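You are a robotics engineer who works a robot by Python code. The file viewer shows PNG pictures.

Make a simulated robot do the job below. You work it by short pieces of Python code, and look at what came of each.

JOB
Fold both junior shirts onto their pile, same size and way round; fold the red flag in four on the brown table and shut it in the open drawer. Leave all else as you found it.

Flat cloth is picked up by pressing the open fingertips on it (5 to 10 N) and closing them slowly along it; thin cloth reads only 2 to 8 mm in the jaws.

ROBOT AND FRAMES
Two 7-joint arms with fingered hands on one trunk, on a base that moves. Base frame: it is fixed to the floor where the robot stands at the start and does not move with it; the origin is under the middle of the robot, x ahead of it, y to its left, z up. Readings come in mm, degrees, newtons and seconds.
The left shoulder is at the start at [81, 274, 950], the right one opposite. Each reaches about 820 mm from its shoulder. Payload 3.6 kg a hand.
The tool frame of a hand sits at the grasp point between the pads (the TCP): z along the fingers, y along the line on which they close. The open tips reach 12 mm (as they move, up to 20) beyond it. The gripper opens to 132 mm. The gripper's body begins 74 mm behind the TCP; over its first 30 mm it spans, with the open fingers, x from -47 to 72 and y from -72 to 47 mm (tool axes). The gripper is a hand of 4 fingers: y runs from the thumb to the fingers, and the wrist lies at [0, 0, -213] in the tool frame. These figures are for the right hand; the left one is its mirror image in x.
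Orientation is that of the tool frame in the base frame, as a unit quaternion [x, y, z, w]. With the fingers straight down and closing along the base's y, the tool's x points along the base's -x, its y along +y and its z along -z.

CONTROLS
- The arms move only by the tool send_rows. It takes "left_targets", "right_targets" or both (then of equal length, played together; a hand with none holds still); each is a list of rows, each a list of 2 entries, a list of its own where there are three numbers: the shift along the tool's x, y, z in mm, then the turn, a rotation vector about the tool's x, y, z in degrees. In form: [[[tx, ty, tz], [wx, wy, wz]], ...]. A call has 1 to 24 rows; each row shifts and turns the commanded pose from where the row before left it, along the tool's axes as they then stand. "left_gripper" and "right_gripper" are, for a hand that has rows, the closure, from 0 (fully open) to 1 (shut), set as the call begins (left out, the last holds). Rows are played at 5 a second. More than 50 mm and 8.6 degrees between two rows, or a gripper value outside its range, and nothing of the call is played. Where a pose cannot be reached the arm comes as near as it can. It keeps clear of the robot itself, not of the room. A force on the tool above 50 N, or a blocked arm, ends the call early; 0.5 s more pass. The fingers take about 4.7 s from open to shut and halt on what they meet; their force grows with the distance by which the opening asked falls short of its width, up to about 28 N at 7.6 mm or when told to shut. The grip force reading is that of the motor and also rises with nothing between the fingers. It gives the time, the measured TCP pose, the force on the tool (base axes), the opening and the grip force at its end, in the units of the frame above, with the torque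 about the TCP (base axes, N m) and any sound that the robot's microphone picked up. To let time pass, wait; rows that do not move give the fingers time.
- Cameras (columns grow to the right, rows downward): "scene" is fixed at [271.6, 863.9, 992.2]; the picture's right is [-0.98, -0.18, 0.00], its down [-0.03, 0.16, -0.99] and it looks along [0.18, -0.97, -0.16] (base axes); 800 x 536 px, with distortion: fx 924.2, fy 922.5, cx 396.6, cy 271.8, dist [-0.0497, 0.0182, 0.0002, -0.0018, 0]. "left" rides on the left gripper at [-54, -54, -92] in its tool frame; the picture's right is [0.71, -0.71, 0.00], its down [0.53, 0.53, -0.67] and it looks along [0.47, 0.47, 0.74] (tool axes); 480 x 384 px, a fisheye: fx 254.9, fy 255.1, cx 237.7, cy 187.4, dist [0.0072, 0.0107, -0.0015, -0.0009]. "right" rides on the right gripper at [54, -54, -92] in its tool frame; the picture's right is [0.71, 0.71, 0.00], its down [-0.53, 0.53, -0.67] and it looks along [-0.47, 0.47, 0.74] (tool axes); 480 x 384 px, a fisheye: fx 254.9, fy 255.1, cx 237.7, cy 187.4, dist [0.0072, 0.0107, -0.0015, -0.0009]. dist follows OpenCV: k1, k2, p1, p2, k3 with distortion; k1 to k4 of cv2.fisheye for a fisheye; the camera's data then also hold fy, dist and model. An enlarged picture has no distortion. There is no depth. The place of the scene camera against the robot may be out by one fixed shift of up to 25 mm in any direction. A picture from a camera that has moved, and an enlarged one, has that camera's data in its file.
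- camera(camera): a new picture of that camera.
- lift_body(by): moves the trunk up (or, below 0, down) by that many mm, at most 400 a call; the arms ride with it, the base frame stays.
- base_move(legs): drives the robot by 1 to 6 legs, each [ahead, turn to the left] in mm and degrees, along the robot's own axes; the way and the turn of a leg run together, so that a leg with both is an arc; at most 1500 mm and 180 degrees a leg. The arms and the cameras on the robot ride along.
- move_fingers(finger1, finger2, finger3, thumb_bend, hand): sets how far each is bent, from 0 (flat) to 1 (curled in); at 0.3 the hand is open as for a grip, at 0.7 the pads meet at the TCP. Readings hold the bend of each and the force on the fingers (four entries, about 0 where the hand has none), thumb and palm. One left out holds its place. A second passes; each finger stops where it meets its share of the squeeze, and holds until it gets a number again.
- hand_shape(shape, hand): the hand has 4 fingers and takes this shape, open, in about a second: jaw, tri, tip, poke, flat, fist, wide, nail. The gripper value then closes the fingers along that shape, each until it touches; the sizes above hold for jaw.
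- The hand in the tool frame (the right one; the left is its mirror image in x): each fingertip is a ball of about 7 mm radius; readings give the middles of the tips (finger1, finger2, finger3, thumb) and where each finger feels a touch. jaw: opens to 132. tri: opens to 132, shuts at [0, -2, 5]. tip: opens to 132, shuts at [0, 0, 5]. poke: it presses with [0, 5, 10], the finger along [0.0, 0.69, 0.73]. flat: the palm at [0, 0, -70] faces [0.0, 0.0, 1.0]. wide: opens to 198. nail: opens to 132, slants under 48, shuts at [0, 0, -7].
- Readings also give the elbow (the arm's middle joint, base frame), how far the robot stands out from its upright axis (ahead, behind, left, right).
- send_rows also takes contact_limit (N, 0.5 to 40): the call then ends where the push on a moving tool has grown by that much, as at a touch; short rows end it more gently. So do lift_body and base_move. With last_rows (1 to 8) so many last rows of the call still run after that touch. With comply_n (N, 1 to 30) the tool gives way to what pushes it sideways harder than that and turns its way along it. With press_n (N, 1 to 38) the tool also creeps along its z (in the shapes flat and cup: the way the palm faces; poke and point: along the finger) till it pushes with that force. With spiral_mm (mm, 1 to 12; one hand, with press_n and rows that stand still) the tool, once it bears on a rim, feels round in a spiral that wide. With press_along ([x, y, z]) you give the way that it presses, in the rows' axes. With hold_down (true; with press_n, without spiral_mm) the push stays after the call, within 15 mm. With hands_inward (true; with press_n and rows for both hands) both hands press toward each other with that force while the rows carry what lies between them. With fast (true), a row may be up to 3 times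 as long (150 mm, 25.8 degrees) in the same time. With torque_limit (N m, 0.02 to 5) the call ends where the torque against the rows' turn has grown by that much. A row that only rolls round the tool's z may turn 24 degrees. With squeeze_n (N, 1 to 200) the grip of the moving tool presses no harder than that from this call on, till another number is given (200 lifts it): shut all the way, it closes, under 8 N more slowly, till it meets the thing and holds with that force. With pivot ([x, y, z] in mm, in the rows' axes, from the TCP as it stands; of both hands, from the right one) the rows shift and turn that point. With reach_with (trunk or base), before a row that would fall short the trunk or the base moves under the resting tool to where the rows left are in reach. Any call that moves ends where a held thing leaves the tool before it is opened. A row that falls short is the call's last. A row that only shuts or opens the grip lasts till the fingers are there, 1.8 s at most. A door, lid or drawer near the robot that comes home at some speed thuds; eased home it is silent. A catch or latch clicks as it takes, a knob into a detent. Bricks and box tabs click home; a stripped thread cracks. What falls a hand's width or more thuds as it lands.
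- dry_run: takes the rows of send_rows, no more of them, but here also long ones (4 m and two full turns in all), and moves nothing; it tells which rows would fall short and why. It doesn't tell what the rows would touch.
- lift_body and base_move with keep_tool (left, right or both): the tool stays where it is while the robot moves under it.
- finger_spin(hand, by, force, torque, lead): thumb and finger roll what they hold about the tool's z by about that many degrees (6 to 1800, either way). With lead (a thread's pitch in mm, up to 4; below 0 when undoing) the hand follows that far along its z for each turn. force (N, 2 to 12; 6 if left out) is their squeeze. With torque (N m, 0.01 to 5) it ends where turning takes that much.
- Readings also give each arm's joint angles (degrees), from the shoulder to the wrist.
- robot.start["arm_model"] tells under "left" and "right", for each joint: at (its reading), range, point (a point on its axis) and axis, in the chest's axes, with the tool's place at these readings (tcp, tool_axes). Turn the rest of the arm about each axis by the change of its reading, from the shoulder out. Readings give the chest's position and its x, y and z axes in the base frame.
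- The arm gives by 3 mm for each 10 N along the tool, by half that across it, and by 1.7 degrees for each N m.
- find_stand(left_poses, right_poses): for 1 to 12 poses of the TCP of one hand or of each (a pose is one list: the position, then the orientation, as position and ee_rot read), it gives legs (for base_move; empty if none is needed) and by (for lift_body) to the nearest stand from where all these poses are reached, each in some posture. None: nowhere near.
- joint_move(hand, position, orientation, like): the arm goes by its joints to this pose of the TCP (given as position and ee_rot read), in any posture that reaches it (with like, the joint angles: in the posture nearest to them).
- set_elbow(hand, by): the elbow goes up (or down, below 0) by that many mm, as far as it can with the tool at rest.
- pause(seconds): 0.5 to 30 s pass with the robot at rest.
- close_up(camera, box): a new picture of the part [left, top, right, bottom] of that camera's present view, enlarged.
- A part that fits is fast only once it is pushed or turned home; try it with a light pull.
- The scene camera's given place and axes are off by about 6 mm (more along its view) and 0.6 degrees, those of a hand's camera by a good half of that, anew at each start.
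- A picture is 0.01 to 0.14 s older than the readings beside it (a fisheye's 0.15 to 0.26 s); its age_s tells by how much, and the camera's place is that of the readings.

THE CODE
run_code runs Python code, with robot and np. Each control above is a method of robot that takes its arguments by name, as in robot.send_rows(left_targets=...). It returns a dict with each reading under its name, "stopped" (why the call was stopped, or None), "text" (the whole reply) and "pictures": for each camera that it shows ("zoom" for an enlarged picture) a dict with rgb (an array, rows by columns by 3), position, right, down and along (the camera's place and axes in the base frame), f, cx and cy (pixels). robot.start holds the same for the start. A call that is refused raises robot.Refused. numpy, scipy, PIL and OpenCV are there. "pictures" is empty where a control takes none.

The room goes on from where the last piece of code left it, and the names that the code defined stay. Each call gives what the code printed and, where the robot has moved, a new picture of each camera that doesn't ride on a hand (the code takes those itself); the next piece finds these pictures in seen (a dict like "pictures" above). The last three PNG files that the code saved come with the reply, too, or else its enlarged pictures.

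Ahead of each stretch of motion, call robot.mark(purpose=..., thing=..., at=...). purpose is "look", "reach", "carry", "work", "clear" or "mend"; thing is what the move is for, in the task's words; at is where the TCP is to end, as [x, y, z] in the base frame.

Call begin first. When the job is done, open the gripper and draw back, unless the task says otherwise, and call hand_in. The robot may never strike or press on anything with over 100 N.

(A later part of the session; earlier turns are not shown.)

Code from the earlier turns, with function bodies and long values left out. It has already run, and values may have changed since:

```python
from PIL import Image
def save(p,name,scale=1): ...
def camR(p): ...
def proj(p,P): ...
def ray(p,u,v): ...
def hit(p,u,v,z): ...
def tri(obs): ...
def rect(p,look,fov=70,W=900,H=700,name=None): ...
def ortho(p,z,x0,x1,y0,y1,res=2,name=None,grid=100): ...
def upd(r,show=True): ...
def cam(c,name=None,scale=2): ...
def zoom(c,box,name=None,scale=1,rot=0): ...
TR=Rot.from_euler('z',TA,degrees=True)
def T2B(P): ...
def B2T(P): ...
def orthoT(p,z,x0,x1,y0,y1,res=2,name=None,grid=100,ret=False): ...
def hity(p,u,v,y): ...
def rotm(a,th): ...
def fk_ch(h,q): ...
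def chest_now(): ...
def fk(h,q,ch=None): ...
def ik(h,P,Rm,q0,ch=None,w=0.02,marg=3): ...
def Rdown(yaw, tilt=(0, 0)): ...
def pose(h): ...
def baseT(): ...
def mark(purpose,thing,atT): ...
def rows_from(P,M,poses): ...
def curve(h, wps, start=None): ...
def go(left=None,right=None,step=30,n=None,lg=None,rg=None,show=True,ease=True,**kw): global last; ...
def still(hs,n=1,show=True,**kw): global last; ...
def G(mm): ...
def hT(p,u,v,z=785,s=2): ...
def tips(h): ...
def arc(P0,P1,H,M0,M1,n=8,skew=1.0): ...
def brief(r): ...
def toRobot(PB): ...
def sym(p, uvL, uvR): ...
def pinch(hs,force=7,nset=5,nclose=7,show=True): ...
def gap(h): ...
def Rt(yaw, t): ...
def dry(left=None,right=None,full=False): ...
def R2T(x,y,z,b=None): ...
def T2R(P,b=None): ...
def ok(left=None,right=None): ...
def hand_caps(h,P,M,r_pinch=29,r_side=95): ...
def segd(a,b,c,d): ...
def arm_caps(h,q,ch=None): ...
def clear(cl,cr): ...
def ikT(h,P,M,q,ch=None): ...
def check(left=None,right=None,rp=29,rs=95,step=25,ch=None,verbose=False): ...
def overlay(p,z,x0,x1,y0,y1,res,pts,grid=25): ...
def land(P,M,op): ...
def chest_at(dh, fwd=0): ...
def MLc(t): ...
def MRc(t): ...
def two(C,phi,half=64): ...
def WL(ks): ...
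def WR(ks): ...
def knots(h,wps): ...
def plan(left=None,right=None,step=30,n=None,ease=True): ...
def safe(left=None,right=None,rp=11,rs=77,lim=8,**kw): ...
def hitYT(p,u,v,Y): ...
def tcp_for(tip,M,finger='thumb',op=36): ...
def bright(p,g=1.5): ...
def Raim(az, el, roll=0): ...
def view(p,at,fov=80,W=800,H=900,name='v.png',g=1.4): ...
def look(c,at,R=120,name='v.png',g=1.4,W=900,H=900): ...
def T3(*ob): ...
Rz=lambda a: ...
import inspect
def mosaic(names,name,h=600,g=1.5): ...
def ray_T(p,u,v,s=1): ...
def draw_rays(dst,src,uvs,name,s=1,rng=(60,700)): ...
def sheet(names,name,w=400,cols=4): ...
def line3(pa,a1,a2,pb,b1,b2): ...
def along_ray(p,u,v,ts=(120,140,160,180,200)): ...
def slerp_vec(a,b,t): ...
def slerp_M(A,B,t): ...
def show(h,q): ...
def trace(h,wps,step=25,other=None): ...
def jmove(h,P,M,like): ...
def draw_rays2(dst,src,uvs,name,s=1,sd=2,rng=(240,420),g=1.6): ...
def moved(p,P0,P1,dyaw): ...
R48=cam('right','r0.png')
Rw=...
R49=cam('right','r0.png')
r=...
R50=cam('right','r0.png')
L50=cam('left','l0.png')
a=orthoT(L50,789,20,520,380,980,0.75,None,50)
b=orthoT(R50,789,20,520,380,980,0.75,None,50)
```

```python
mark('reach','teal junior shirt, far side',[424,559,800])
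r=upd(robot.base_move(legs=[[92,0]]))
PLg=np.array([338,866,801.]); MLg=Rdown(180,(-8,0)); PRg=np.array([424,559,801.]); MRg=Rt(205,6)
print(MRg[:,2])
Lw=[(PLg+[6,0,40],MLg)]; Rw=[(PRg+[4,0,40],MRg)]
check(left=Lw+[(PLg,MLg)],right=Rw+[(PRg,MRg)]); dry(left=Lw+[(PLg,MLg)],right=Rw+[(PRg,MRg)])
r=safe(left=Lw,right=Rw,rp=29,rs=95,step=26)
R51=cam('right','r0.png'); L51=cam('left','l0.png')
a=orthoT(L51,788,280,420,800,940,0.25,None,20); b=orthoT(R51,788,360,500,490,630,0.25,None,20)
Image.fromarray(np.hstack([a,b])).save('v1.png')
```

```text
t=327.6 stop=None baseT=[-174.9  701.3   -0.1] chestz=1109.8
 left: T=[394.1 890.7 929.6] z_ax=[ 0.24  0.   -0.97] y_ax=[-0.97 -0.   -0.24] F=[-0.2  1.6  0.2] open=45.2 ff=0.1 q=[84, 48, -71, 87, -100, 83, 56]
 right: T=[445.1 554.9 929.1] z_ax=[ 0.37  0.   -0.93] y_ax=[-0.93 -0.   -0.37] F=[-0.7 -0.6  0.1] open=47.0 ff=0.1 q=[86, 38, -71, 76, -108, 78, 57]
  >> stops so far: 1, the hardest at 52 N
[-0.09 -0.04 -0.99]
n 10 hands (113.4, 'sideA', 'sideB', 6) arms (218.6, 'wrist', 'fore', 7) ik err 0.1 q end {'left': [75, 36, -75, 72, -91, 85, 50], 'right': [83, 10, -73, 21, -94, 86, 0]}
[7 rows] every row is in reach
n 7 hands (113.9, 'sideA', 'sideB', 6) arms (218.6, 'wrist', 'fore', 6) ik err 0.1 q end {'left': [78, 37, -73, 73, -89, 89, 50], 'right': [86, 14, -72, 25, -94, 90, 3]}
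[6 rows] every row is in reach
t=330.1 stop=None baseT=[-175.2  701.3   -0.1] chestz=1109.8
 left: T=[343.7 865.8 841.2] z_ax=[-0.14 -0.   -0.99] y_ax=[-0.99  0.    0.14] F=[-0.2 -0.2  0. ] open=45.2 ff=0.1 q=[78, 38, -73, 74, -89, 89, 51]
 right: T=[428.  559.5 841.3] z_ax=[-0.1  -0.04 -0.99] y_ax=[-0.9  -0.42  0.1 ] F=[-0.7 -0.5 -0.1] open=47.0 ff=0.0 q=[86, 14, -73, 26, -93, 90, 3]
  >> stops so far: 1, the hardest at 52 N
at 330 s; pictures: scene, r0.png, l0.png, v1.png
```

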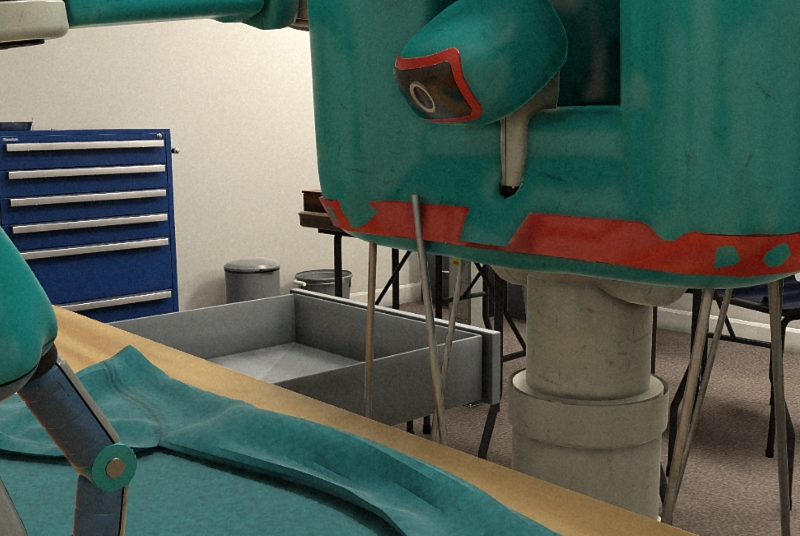

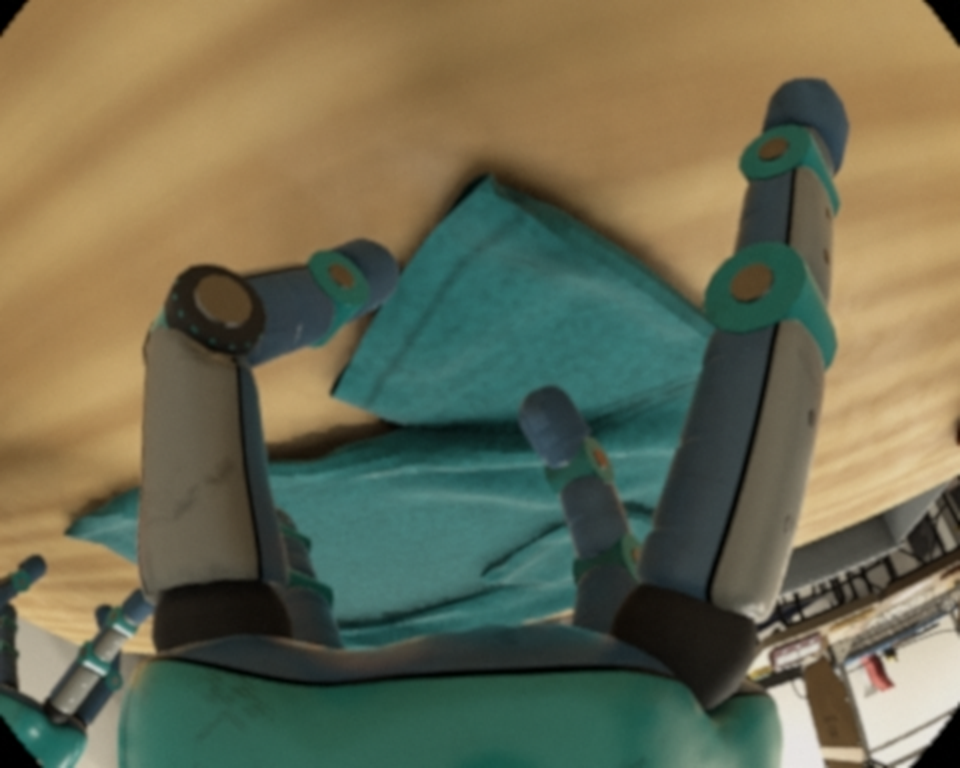

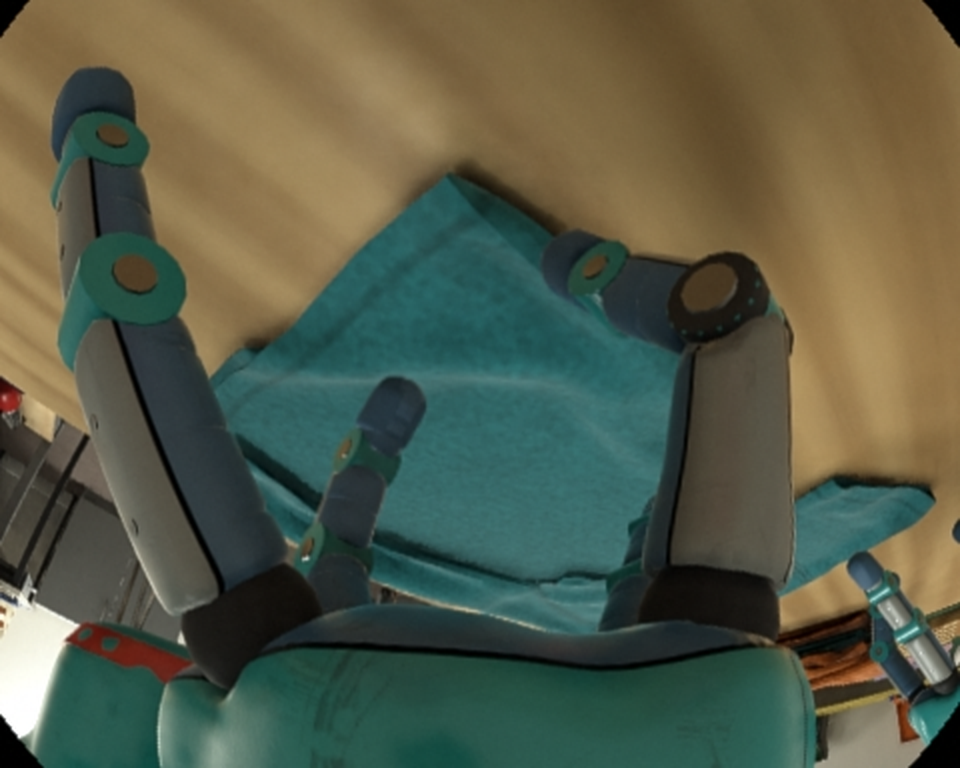

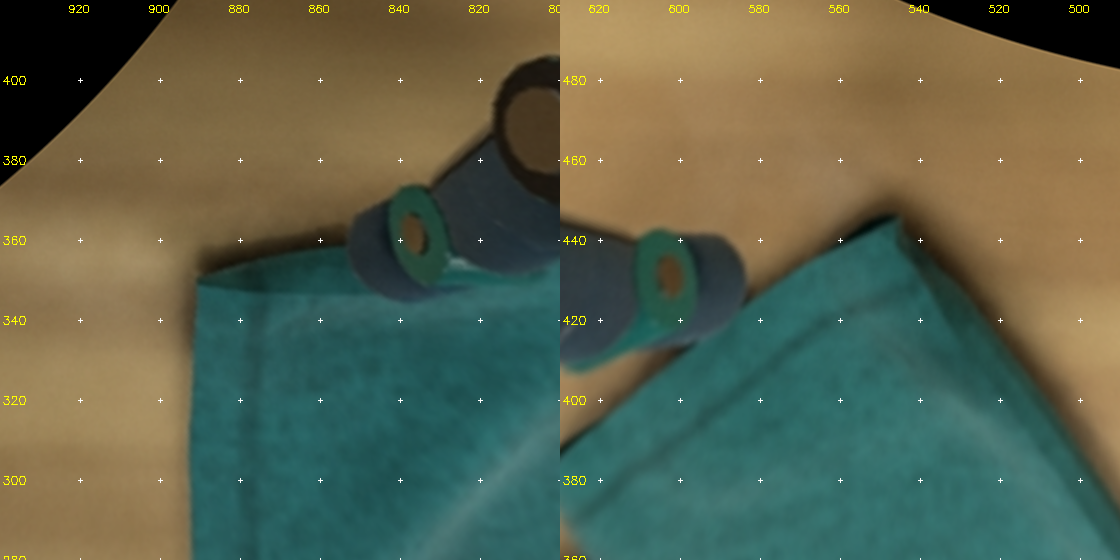

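```python
PLg=np.array([340,866,802.]); PRg=np.array([421,559,802.])
r=go(left=[(PLg,MLg)],right=[(PRg,MRg)],step=18,show=False)
r=pinch(['left','right'])
print(gap('left'),gap('right'))
R52=cam('right','r0.png'); L52=cam('left','l0.png')
```

```text
t=337.0 stop=None baseT=[-175.2  701.3   -0.1] chestz=1110.1
 left: T=[338.9 865.5 795.4] z_ax=[-0.14  0.   -0.99] y_ax=[-0.99 -0.    0.14] F=[ 1.  -0.7  7.4] open=0.0 ff=27.7 q=[75, 36, -75, 72, -92, 85, 50]
 right: T=[419.7 558.1 796.7] z_ax=[-0.09 -0.05 -0.99] y_ax=[-0.9  -0.42  0.1 ] F=[-1.9 -0.8  7.4] open=0.0 ff=27.8 q=[82, 13, -75, 26, -94, 85, 3]
  >> stops so far: 1, the hardest at 52 N
touch z {'left': np.float64(796.5000000000002), 'right': np.float64(799.1000000000003)} {'left': [[-74.6, -0.1, 3.4], [0.1, 7.0, 5.7], [76.5, 0.0, 3.2], [0.2, -5.8, 6.2]], 'right': [[76.8, -0.7, 3.3], [0.2, 8.3, 5.3], [-81.4, -0.5, 2.2], [0.7, -2.7, 5.4]]}
12.8 11.0
at 337 s; pictures: scene, r0.png, l0.png
```

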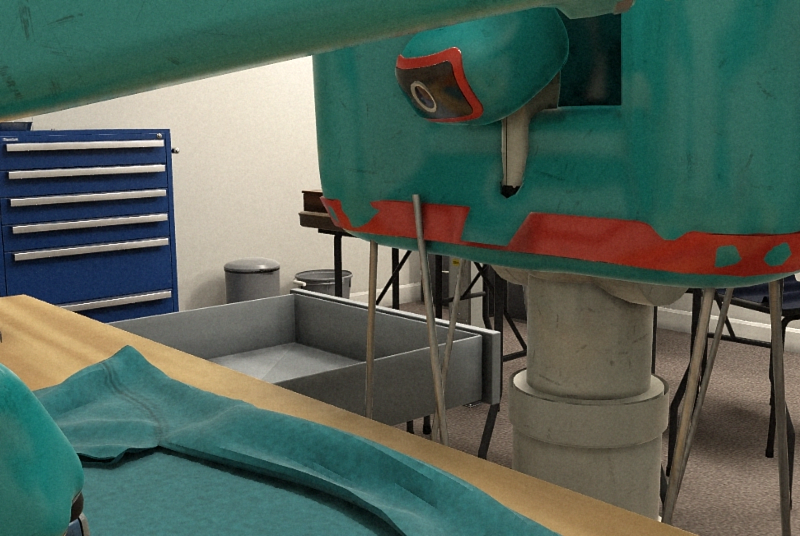

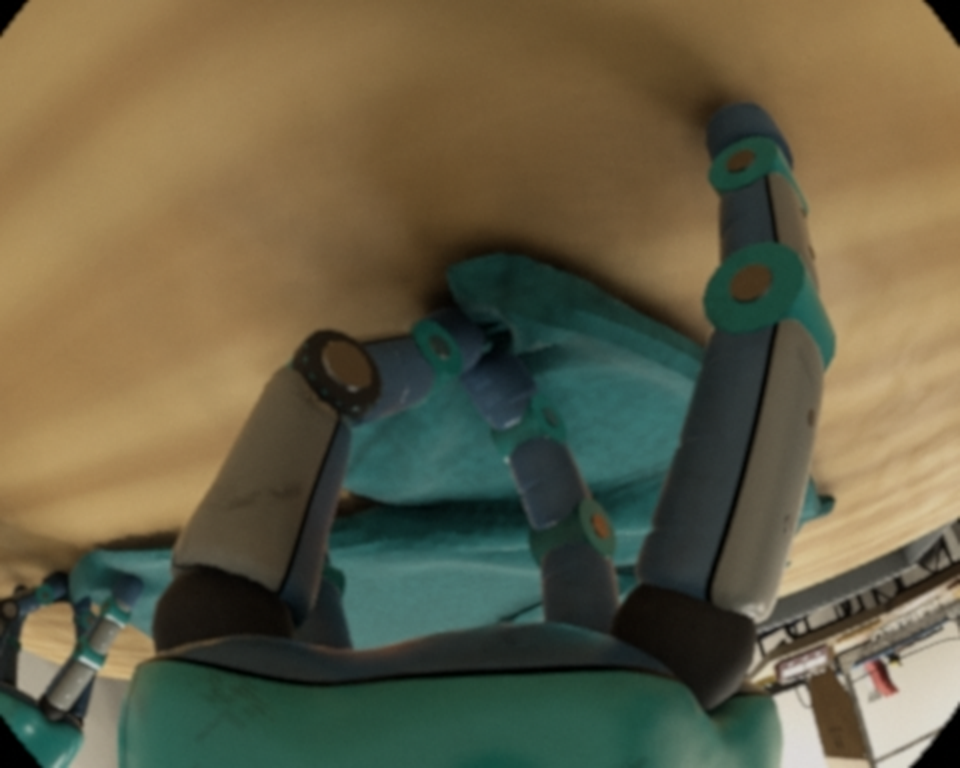

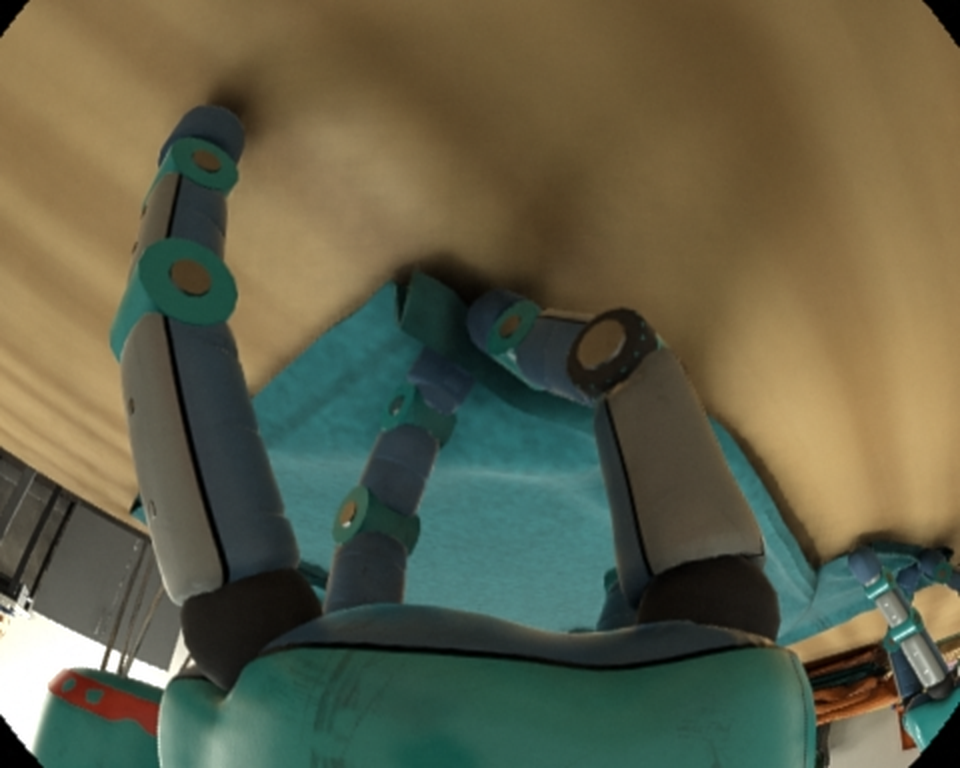

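```python
PL0,ML0=pose('left'); PR0,MR0=pose('right')
Lw=[];Rw=[]
ML1=Rdown(180,(32,0)); MR1=Rdown(165,(20,0))
for a in (25,55,90,125,155,180):
    c,s=np.cos(np.radians(a)),np.sin(np.radians(a)); t=a/180
    Lw.append((np.array([291+48*c,866+2*t,796+12*t+44*s]),slerp_M(ML0,ML1,t)))
    Rw.append((np.array([291+129*c,558+0*t,797+19*t+108*s]),slerp_M(MR0,MR1,t)))
mark('work','teal junior shirt, fold the far side',Rw[-1][0])
r=safe(left=Lw,right=Rw,rp=11,rs=80,step=20)
print(gap('left'),gap('right'))
R53=cam('right','r0.png'); L53=cam('left','l0.png')
a=orthoT(L53,795,20,420,380,980,0.75,None,50); b=orthoT(R53,795,20,420,380,980,0.75,None,50)
Image.fromarray(np.hstack([a,b])).save('v1.png')
```

```text
n 13 hands (142.9, 'sideA', 'sideB', 0) arms (208.2, 'fore', 'sideB', 7) ik err 0.0 q end {'left': [66, 51, -83, 129, -146, 84, 98], 'right': [66, 45, -80, 136, -132, 93, 119]}
[9 rows] every row is in reach
t=342.3 stop=None baseT=[-175.2  701.3   -0.1] chestz=1109.9
 left: T=[241.6 868.1 804.3] z_ax=[ 0.53  0.   -0.85] y_ax=[-0.85  0.   -0.53] F=[0.1 3.1 0.3] open=0.0 ff=28.0 q=[67, 51, -85, 129, -145, 83, 99]
 right: T=[162.2 557.9 812.6] z_ax=[ 0.34  0.   -0.94] y_ax=[-0.91  0.26 -0.33] F=[-0.8  0.1 -0.3] open=0.0 ff=27.6 q=[68, 45, -82, 136, -132, 92, 120]
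  >> stops so far: 1, the hardest at 52 N
13.6 9.3
at 343 s; pictures: scene, r0.png, l0.png, v1.png
```

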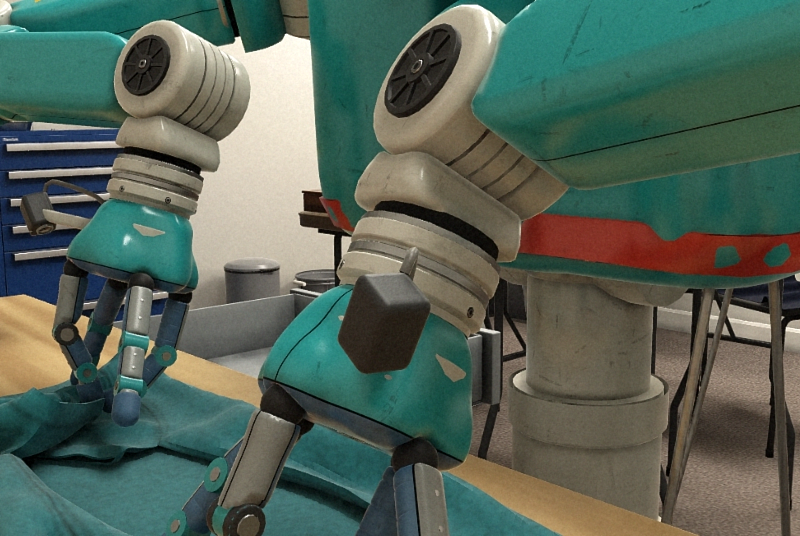

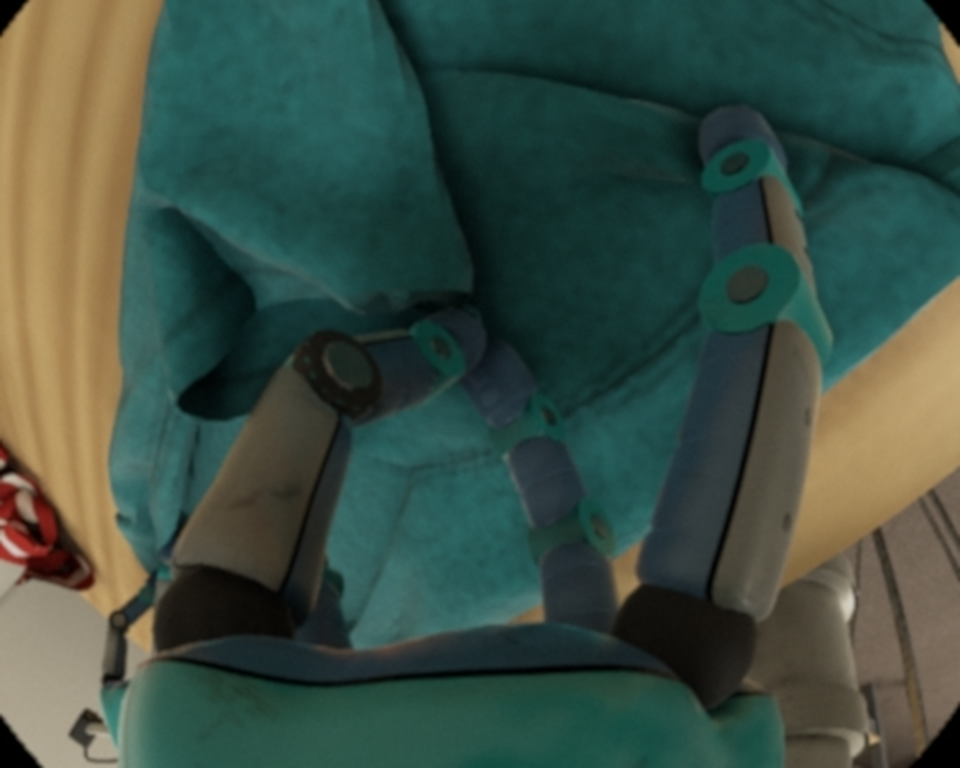

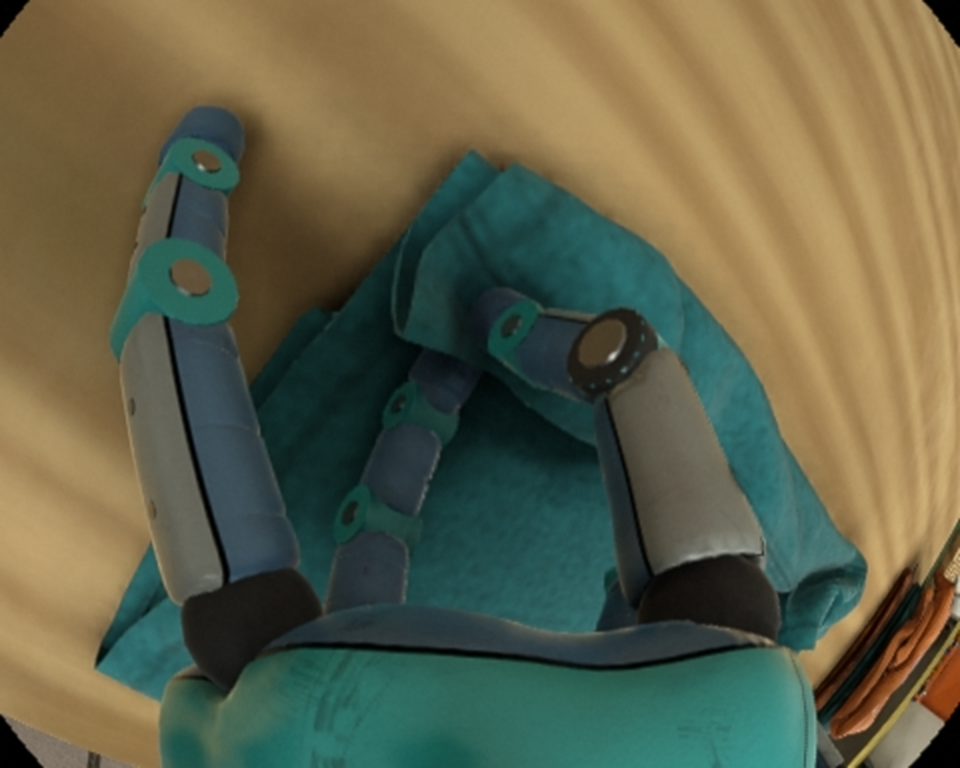

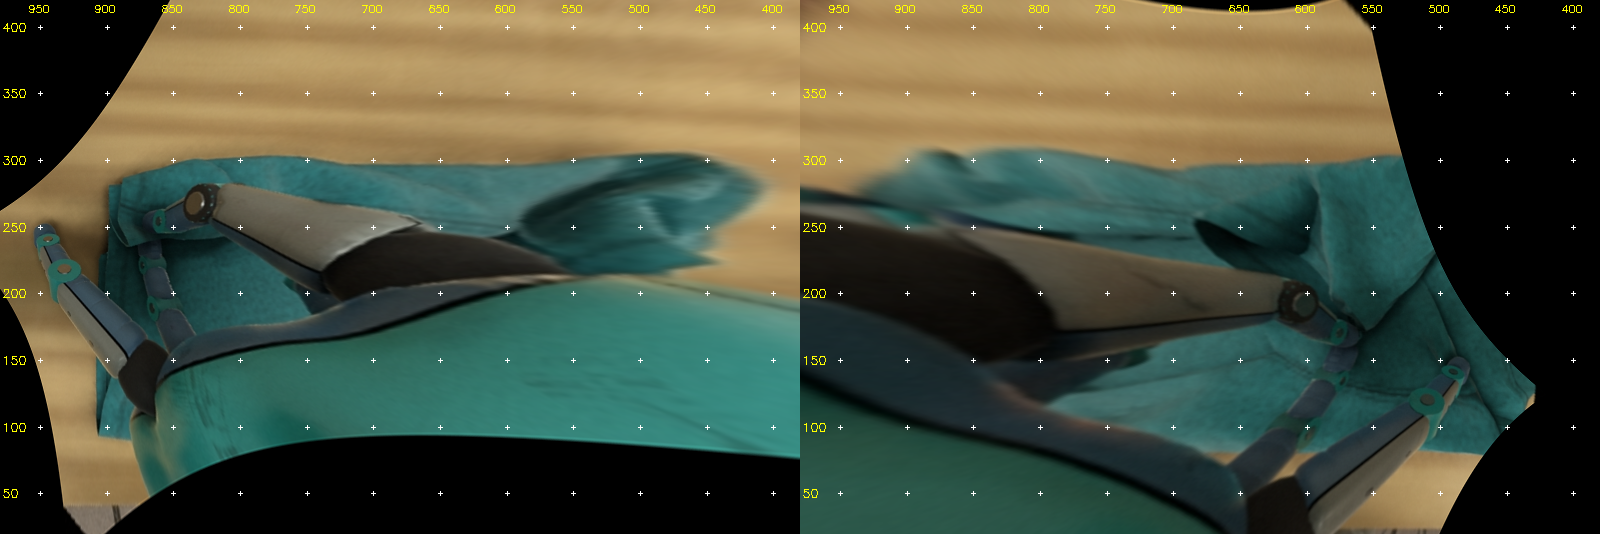

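```python
Lw=[(np.array([232,868,817.]),Rdown(180,(32,0))),(np.array([220,868,808.]),Rdown(180,(32,0)))]
Rw=[(np.array([138,556,834.]),Rdown(166,(13,0))),(np.array([116,554,818.]),Rdown(168,(8,0)))]
r=safe(left=Lw,right=Rw,rp=11,rs=80,step=14)
print(gap('left'),gap('right'))
R53=cam('right','r0.png'); L53=cam('left','l0.png')
a=orthoT(L53,795,20,420,380,980,0.75,None,50); b=orthoT(R53,795,20,420,380,980,0.75,None,50)
Image.fromarray(np.hstack([a,b])).save('v1.png')
```

```text
n 3 hands (150.7, 'sideA', 'sideB', 0) arms (218.7, 'fore', 'palm', 0) ik err 0.0 q end {'left': [66, 51, -85, 133, -147, 86, 102], 'right': [67, 46, -79, 138, -118, 91, 117]}
[2 rows] every row is in reach
t=347.9 stop=None baseT=[-175.2  701.3   -0.1] chestz=1109.9
 left: T=[220.8 868.6 807.9] z_ax=[ 0.53 -0.   -0.85] y_ax=[-0.85 -0.   -0.53] F=[0.3 3.2 0. ] open=0.0 ff=27.7 q=[66, 51, -85, 134, -147, 86, 102]
 right: T=[115.6 554.6 818. ] z_ax=[ 0.14 -0.   -0.99] y_ax=[-0.97  0.2  -0.14] F=[-0.6 -0.1 -0.1] open=0.0 ff=28.0 q=[67, 46, -78, 138, -118, 92, 117]
  >> stops so far: 1, the hardest at 52 N
13.6 9.3
at 348 s; pictures: scene, r0.png, l0.png, v1.png
```

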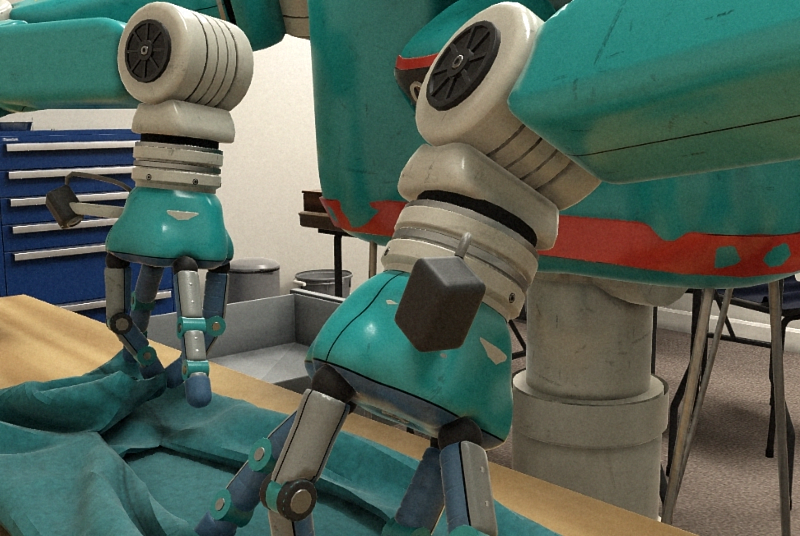

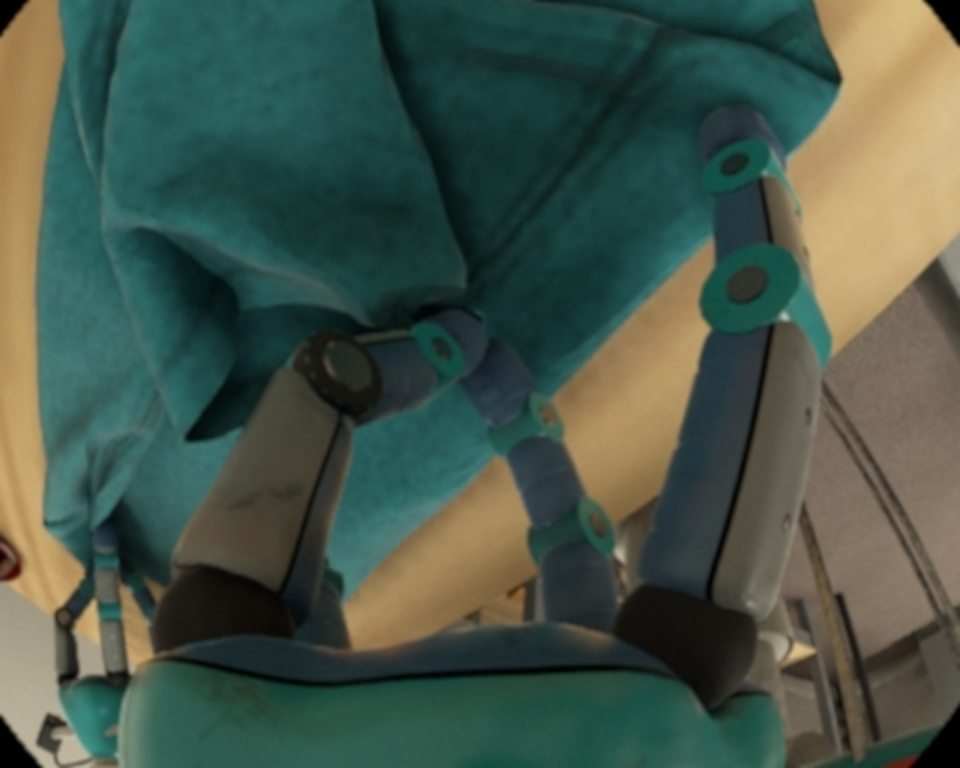

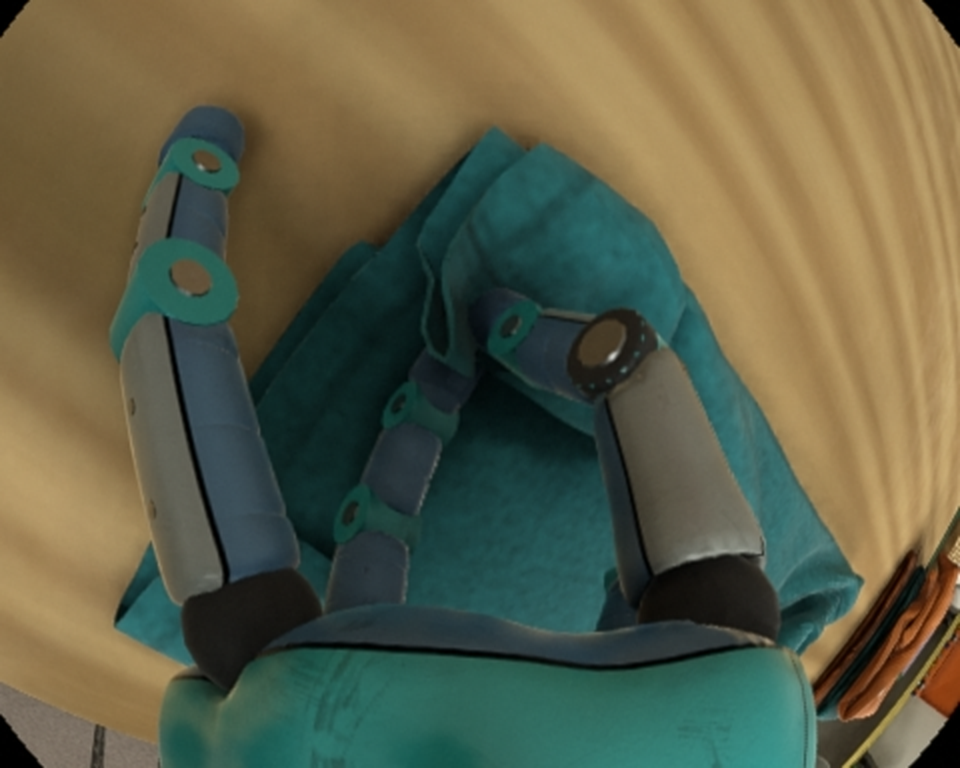

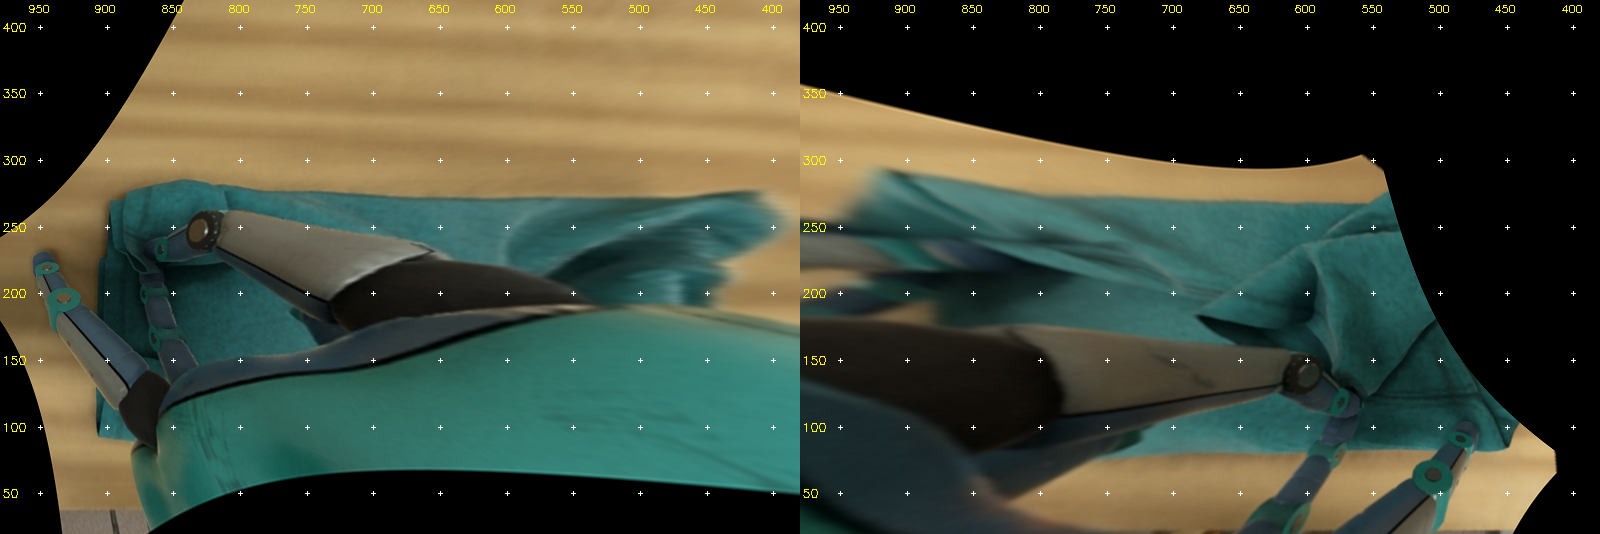

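```python
mark('clear','teal junior shirt, far side',[170,560,930])
r=go(left=[(np.array([227,868,807.]),Rdown(180,(32,0)))],right=[(np.array([126,556,816.]),Rdown(168,(10,0)))],n=2,lg=G(22),rg=G(26),show=False); print(r['stopped'])
r=still(['left','right'],1,show=False,left_gripper=G(22),right_gripper=G(26)); print(r['stopped'],gap('left'),gap('right'))
Lw=[(np.array([206,868,811.]),Rdown(180,(26,0))),(np.array([195,860,860.]),Rdown(180,(12,0))),(np.array([240,800,960.]),Rdown(180,(10,0)))]
Rw=[(np.array([112,555,822.]),Rdown(168,(6,0))),(np.array([115,550,870.]),Rdown(170,(0,0))),(np.array([210,470,960.]),Rdown(180,(8,0)))]
r=safe(left=Lw,right=Rw,rp=22,rs=95,step=22)
R54=cam('right','r0.png'); L54=cam('left','l0.png')
a=orthoT(L54,797,20,360,380,980,0.75,None,50); b=orthoT(R54,797,20,360,380,980,0.75,None,50)
Image.fromarray(np.hstack([a,b])).save('v1.png')
```

```text
None
None 36.3 40.4
n 9 hands (116.2, 'sideA', 'sideB', 5) arms (222.6, 'fore', 'palm', 0) ik err 0.0 q end {'left': [87, 44, -66, 114, -95, 94, 88], 'right': [77, 67, -59, 128, -90, 92, 77]}
[7 rows] every row is in reach
t=353.1 stop=None baseT=[-175.2  701.3   -0.1] chestz=1110.4
 left: T=[240.  799.6 959.5] z_ax=[ 0.17 -0.   -0.98] y_ax=[-0.98  0.   -0.17] F=[-0.3  1.4 -0.1] open=22.3 ff=0.1 q=[87, 44, -67, 114, -95, 94, 88]
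 right: T=[210.7 471.6 960.9] z_ax=[ 0.14 -0.   -0.99] y_ax=[-0.99 -0.01 -0.14] F=[-0.9 -0.5 -0.4] open=26.4 ff=0.1 q=[77, 67, -59, 128, -90, 92, 77]
  >> stops so far: 1, the hardest at 52 N
at 353 s; pictures: scene, r0.png, l0.png, v1.png
```

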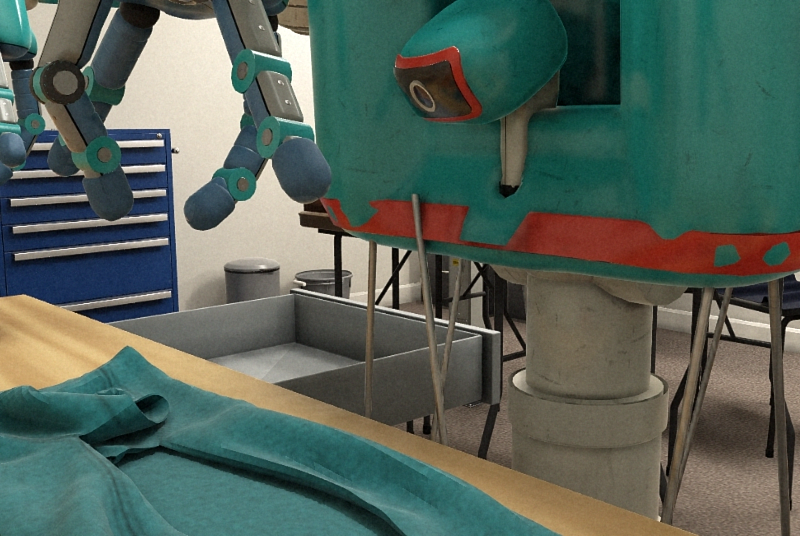

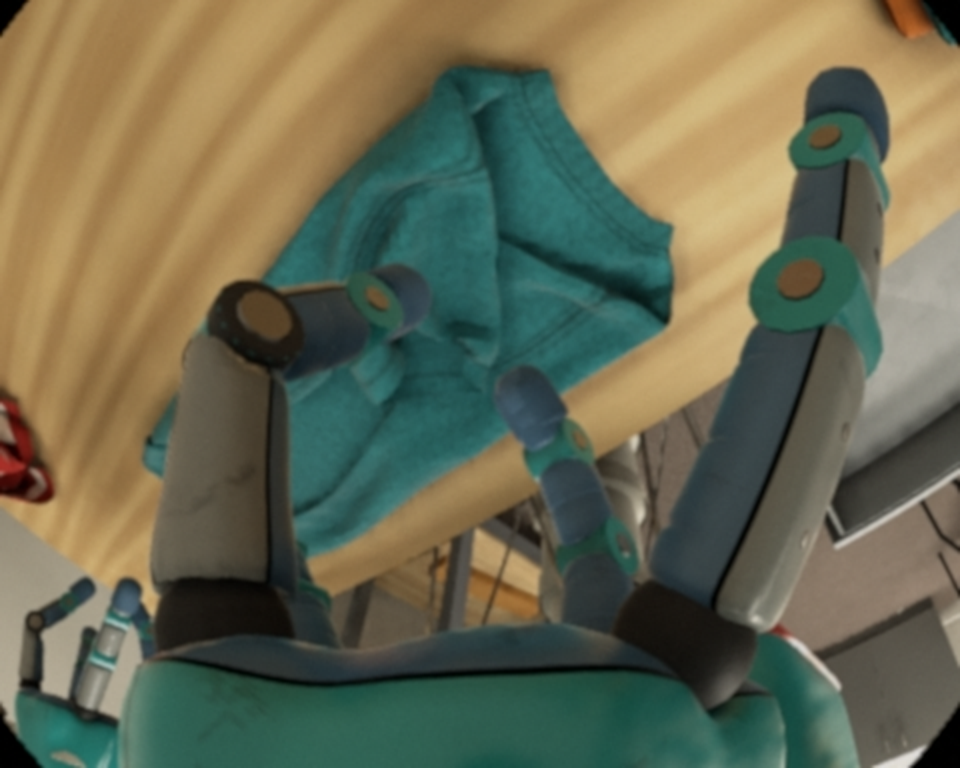

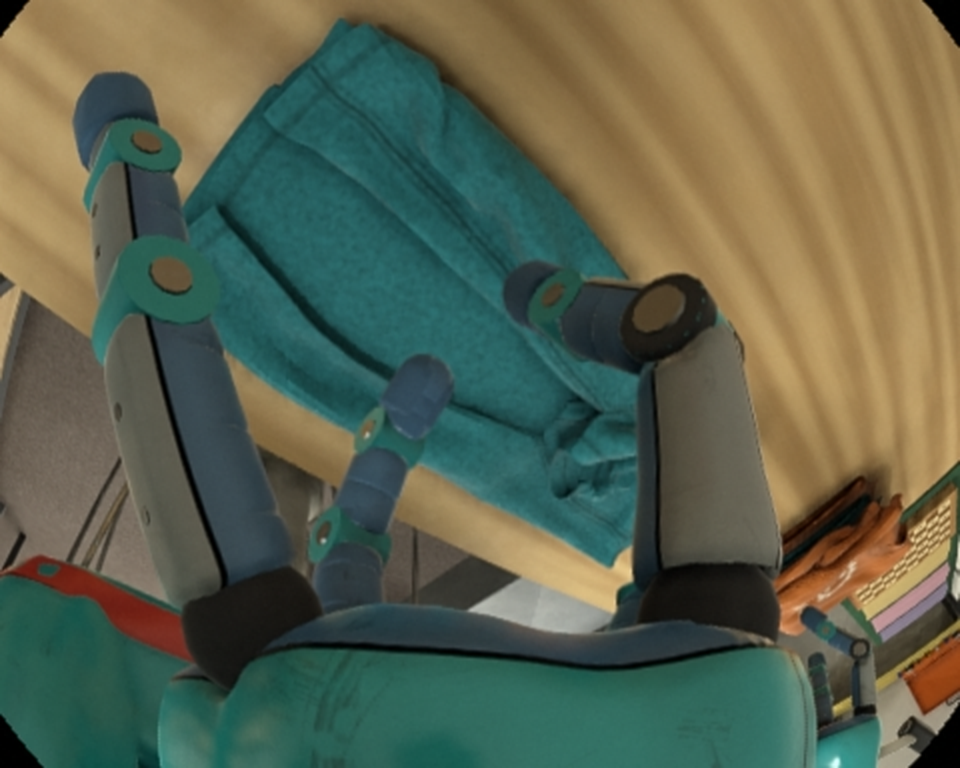

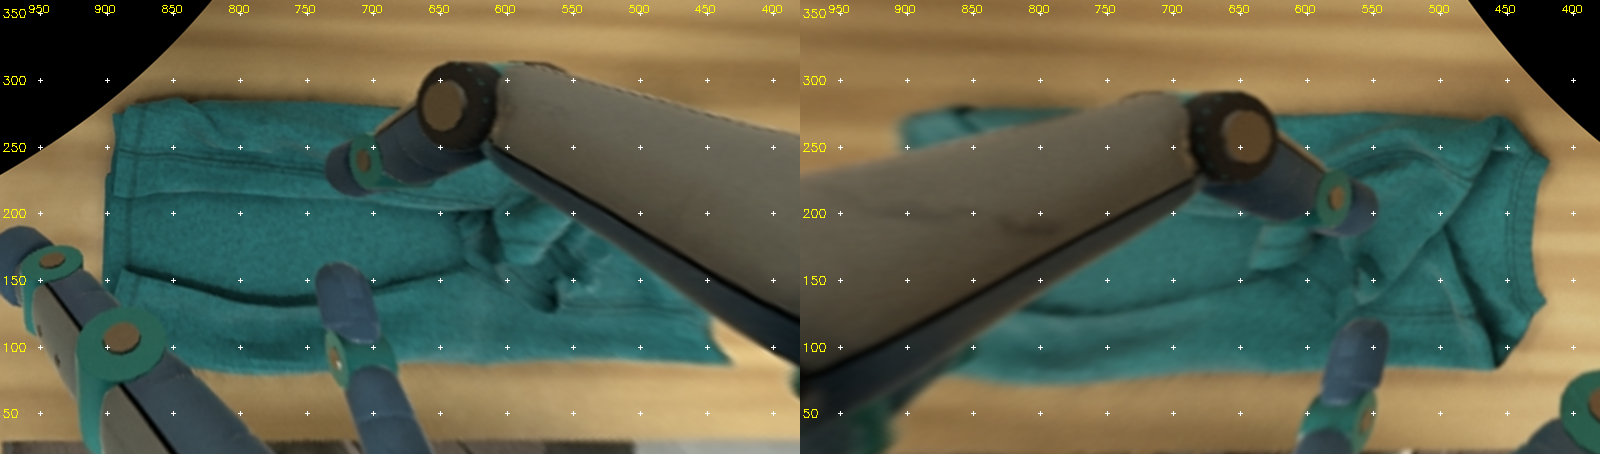

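```python
def hand_from_cam(p,h):
    sx=1 if h=='right' else -1
    C=np.array([[0.71,0.71*sx,0],[-0.53*sx,0.53,-0.67],[-0.47*sx,0.47,0.74]]).T
    W=np.array([p['right'],p['down'],p['along']]).T
    U,_,Vt=np.linalg.svd(W@np.linalg.inv(C)); Mb=U@Vt
    P=np.array(p['position'])-Mb@np.array([54*sx,-54,-92]); M=TR.as_matrix().T@Mb
    return B2T(P).round(),'z',M[:,2].round(2),'yaw',round(np.degrees(np.arctan2(M[1,1],M[0,1])))
for i in range(16,30):
    for h,c in(('left','L'),('right','R')):
        if c+str(i) in globals(): print(c+str(i),*hand_from_cam(globals()[c+str(i)],h))
sheet(['L17','R17','L18','R18','L19','R19','L20','R20','L21','R21','L22','R22','L23','R23','L24','R24'],'m1.png')
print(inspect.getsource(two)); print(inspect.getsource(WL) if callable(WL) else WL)
```

```text
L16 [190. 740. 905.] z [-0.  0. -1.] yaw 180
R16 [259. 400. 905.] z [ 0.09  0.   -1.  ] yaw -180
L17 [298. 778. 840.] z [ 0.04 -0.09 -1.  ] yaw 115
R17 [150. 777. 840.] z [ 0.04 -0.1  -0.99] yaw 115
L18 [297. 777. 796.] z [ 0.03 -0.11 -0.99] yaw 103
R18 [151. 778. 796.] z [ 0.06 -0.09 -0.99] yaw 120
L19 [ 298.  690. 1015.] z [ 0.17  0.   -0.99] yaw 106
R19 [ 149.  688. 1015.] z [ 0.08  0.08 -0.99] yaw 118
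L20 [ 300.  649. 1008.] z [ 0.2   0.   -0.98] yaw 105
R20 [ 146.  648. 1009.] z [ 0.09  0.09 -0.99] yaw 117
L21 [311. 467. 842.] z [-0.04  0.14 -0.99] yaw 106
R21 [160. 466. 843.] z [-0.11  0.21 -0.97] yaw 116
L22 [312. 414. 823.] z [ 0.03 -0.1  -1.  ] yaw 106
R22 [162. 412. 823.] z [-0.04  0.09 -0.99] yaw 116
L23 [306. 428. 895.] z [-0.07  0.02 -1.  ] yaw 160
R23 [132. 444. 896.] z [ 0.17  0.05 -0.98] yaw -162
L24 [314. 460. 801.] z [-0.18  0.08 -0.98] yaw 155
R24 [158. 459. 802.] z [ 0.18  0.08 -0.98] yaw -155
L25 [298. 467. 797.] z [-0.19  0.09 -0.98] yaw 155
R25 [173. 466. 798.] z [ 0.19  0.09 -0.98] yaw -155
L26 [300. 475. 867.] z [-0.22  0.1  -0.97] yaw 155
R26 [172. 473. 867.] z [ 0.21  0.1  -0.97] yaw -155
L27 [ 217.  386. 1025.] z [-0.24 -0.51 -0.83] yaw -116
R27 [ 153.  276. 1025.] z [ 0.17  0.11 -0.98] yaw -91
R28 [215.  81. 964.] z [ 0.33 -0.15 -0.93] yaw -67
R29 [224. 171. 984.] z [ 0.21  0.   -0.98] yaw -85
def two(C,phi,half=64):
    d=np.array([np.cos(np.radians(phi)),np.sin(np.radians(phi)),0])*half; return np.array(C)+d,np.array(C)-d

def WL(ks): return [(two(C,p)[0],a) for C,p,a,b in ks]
at 353 s; pictures: m1.png
```

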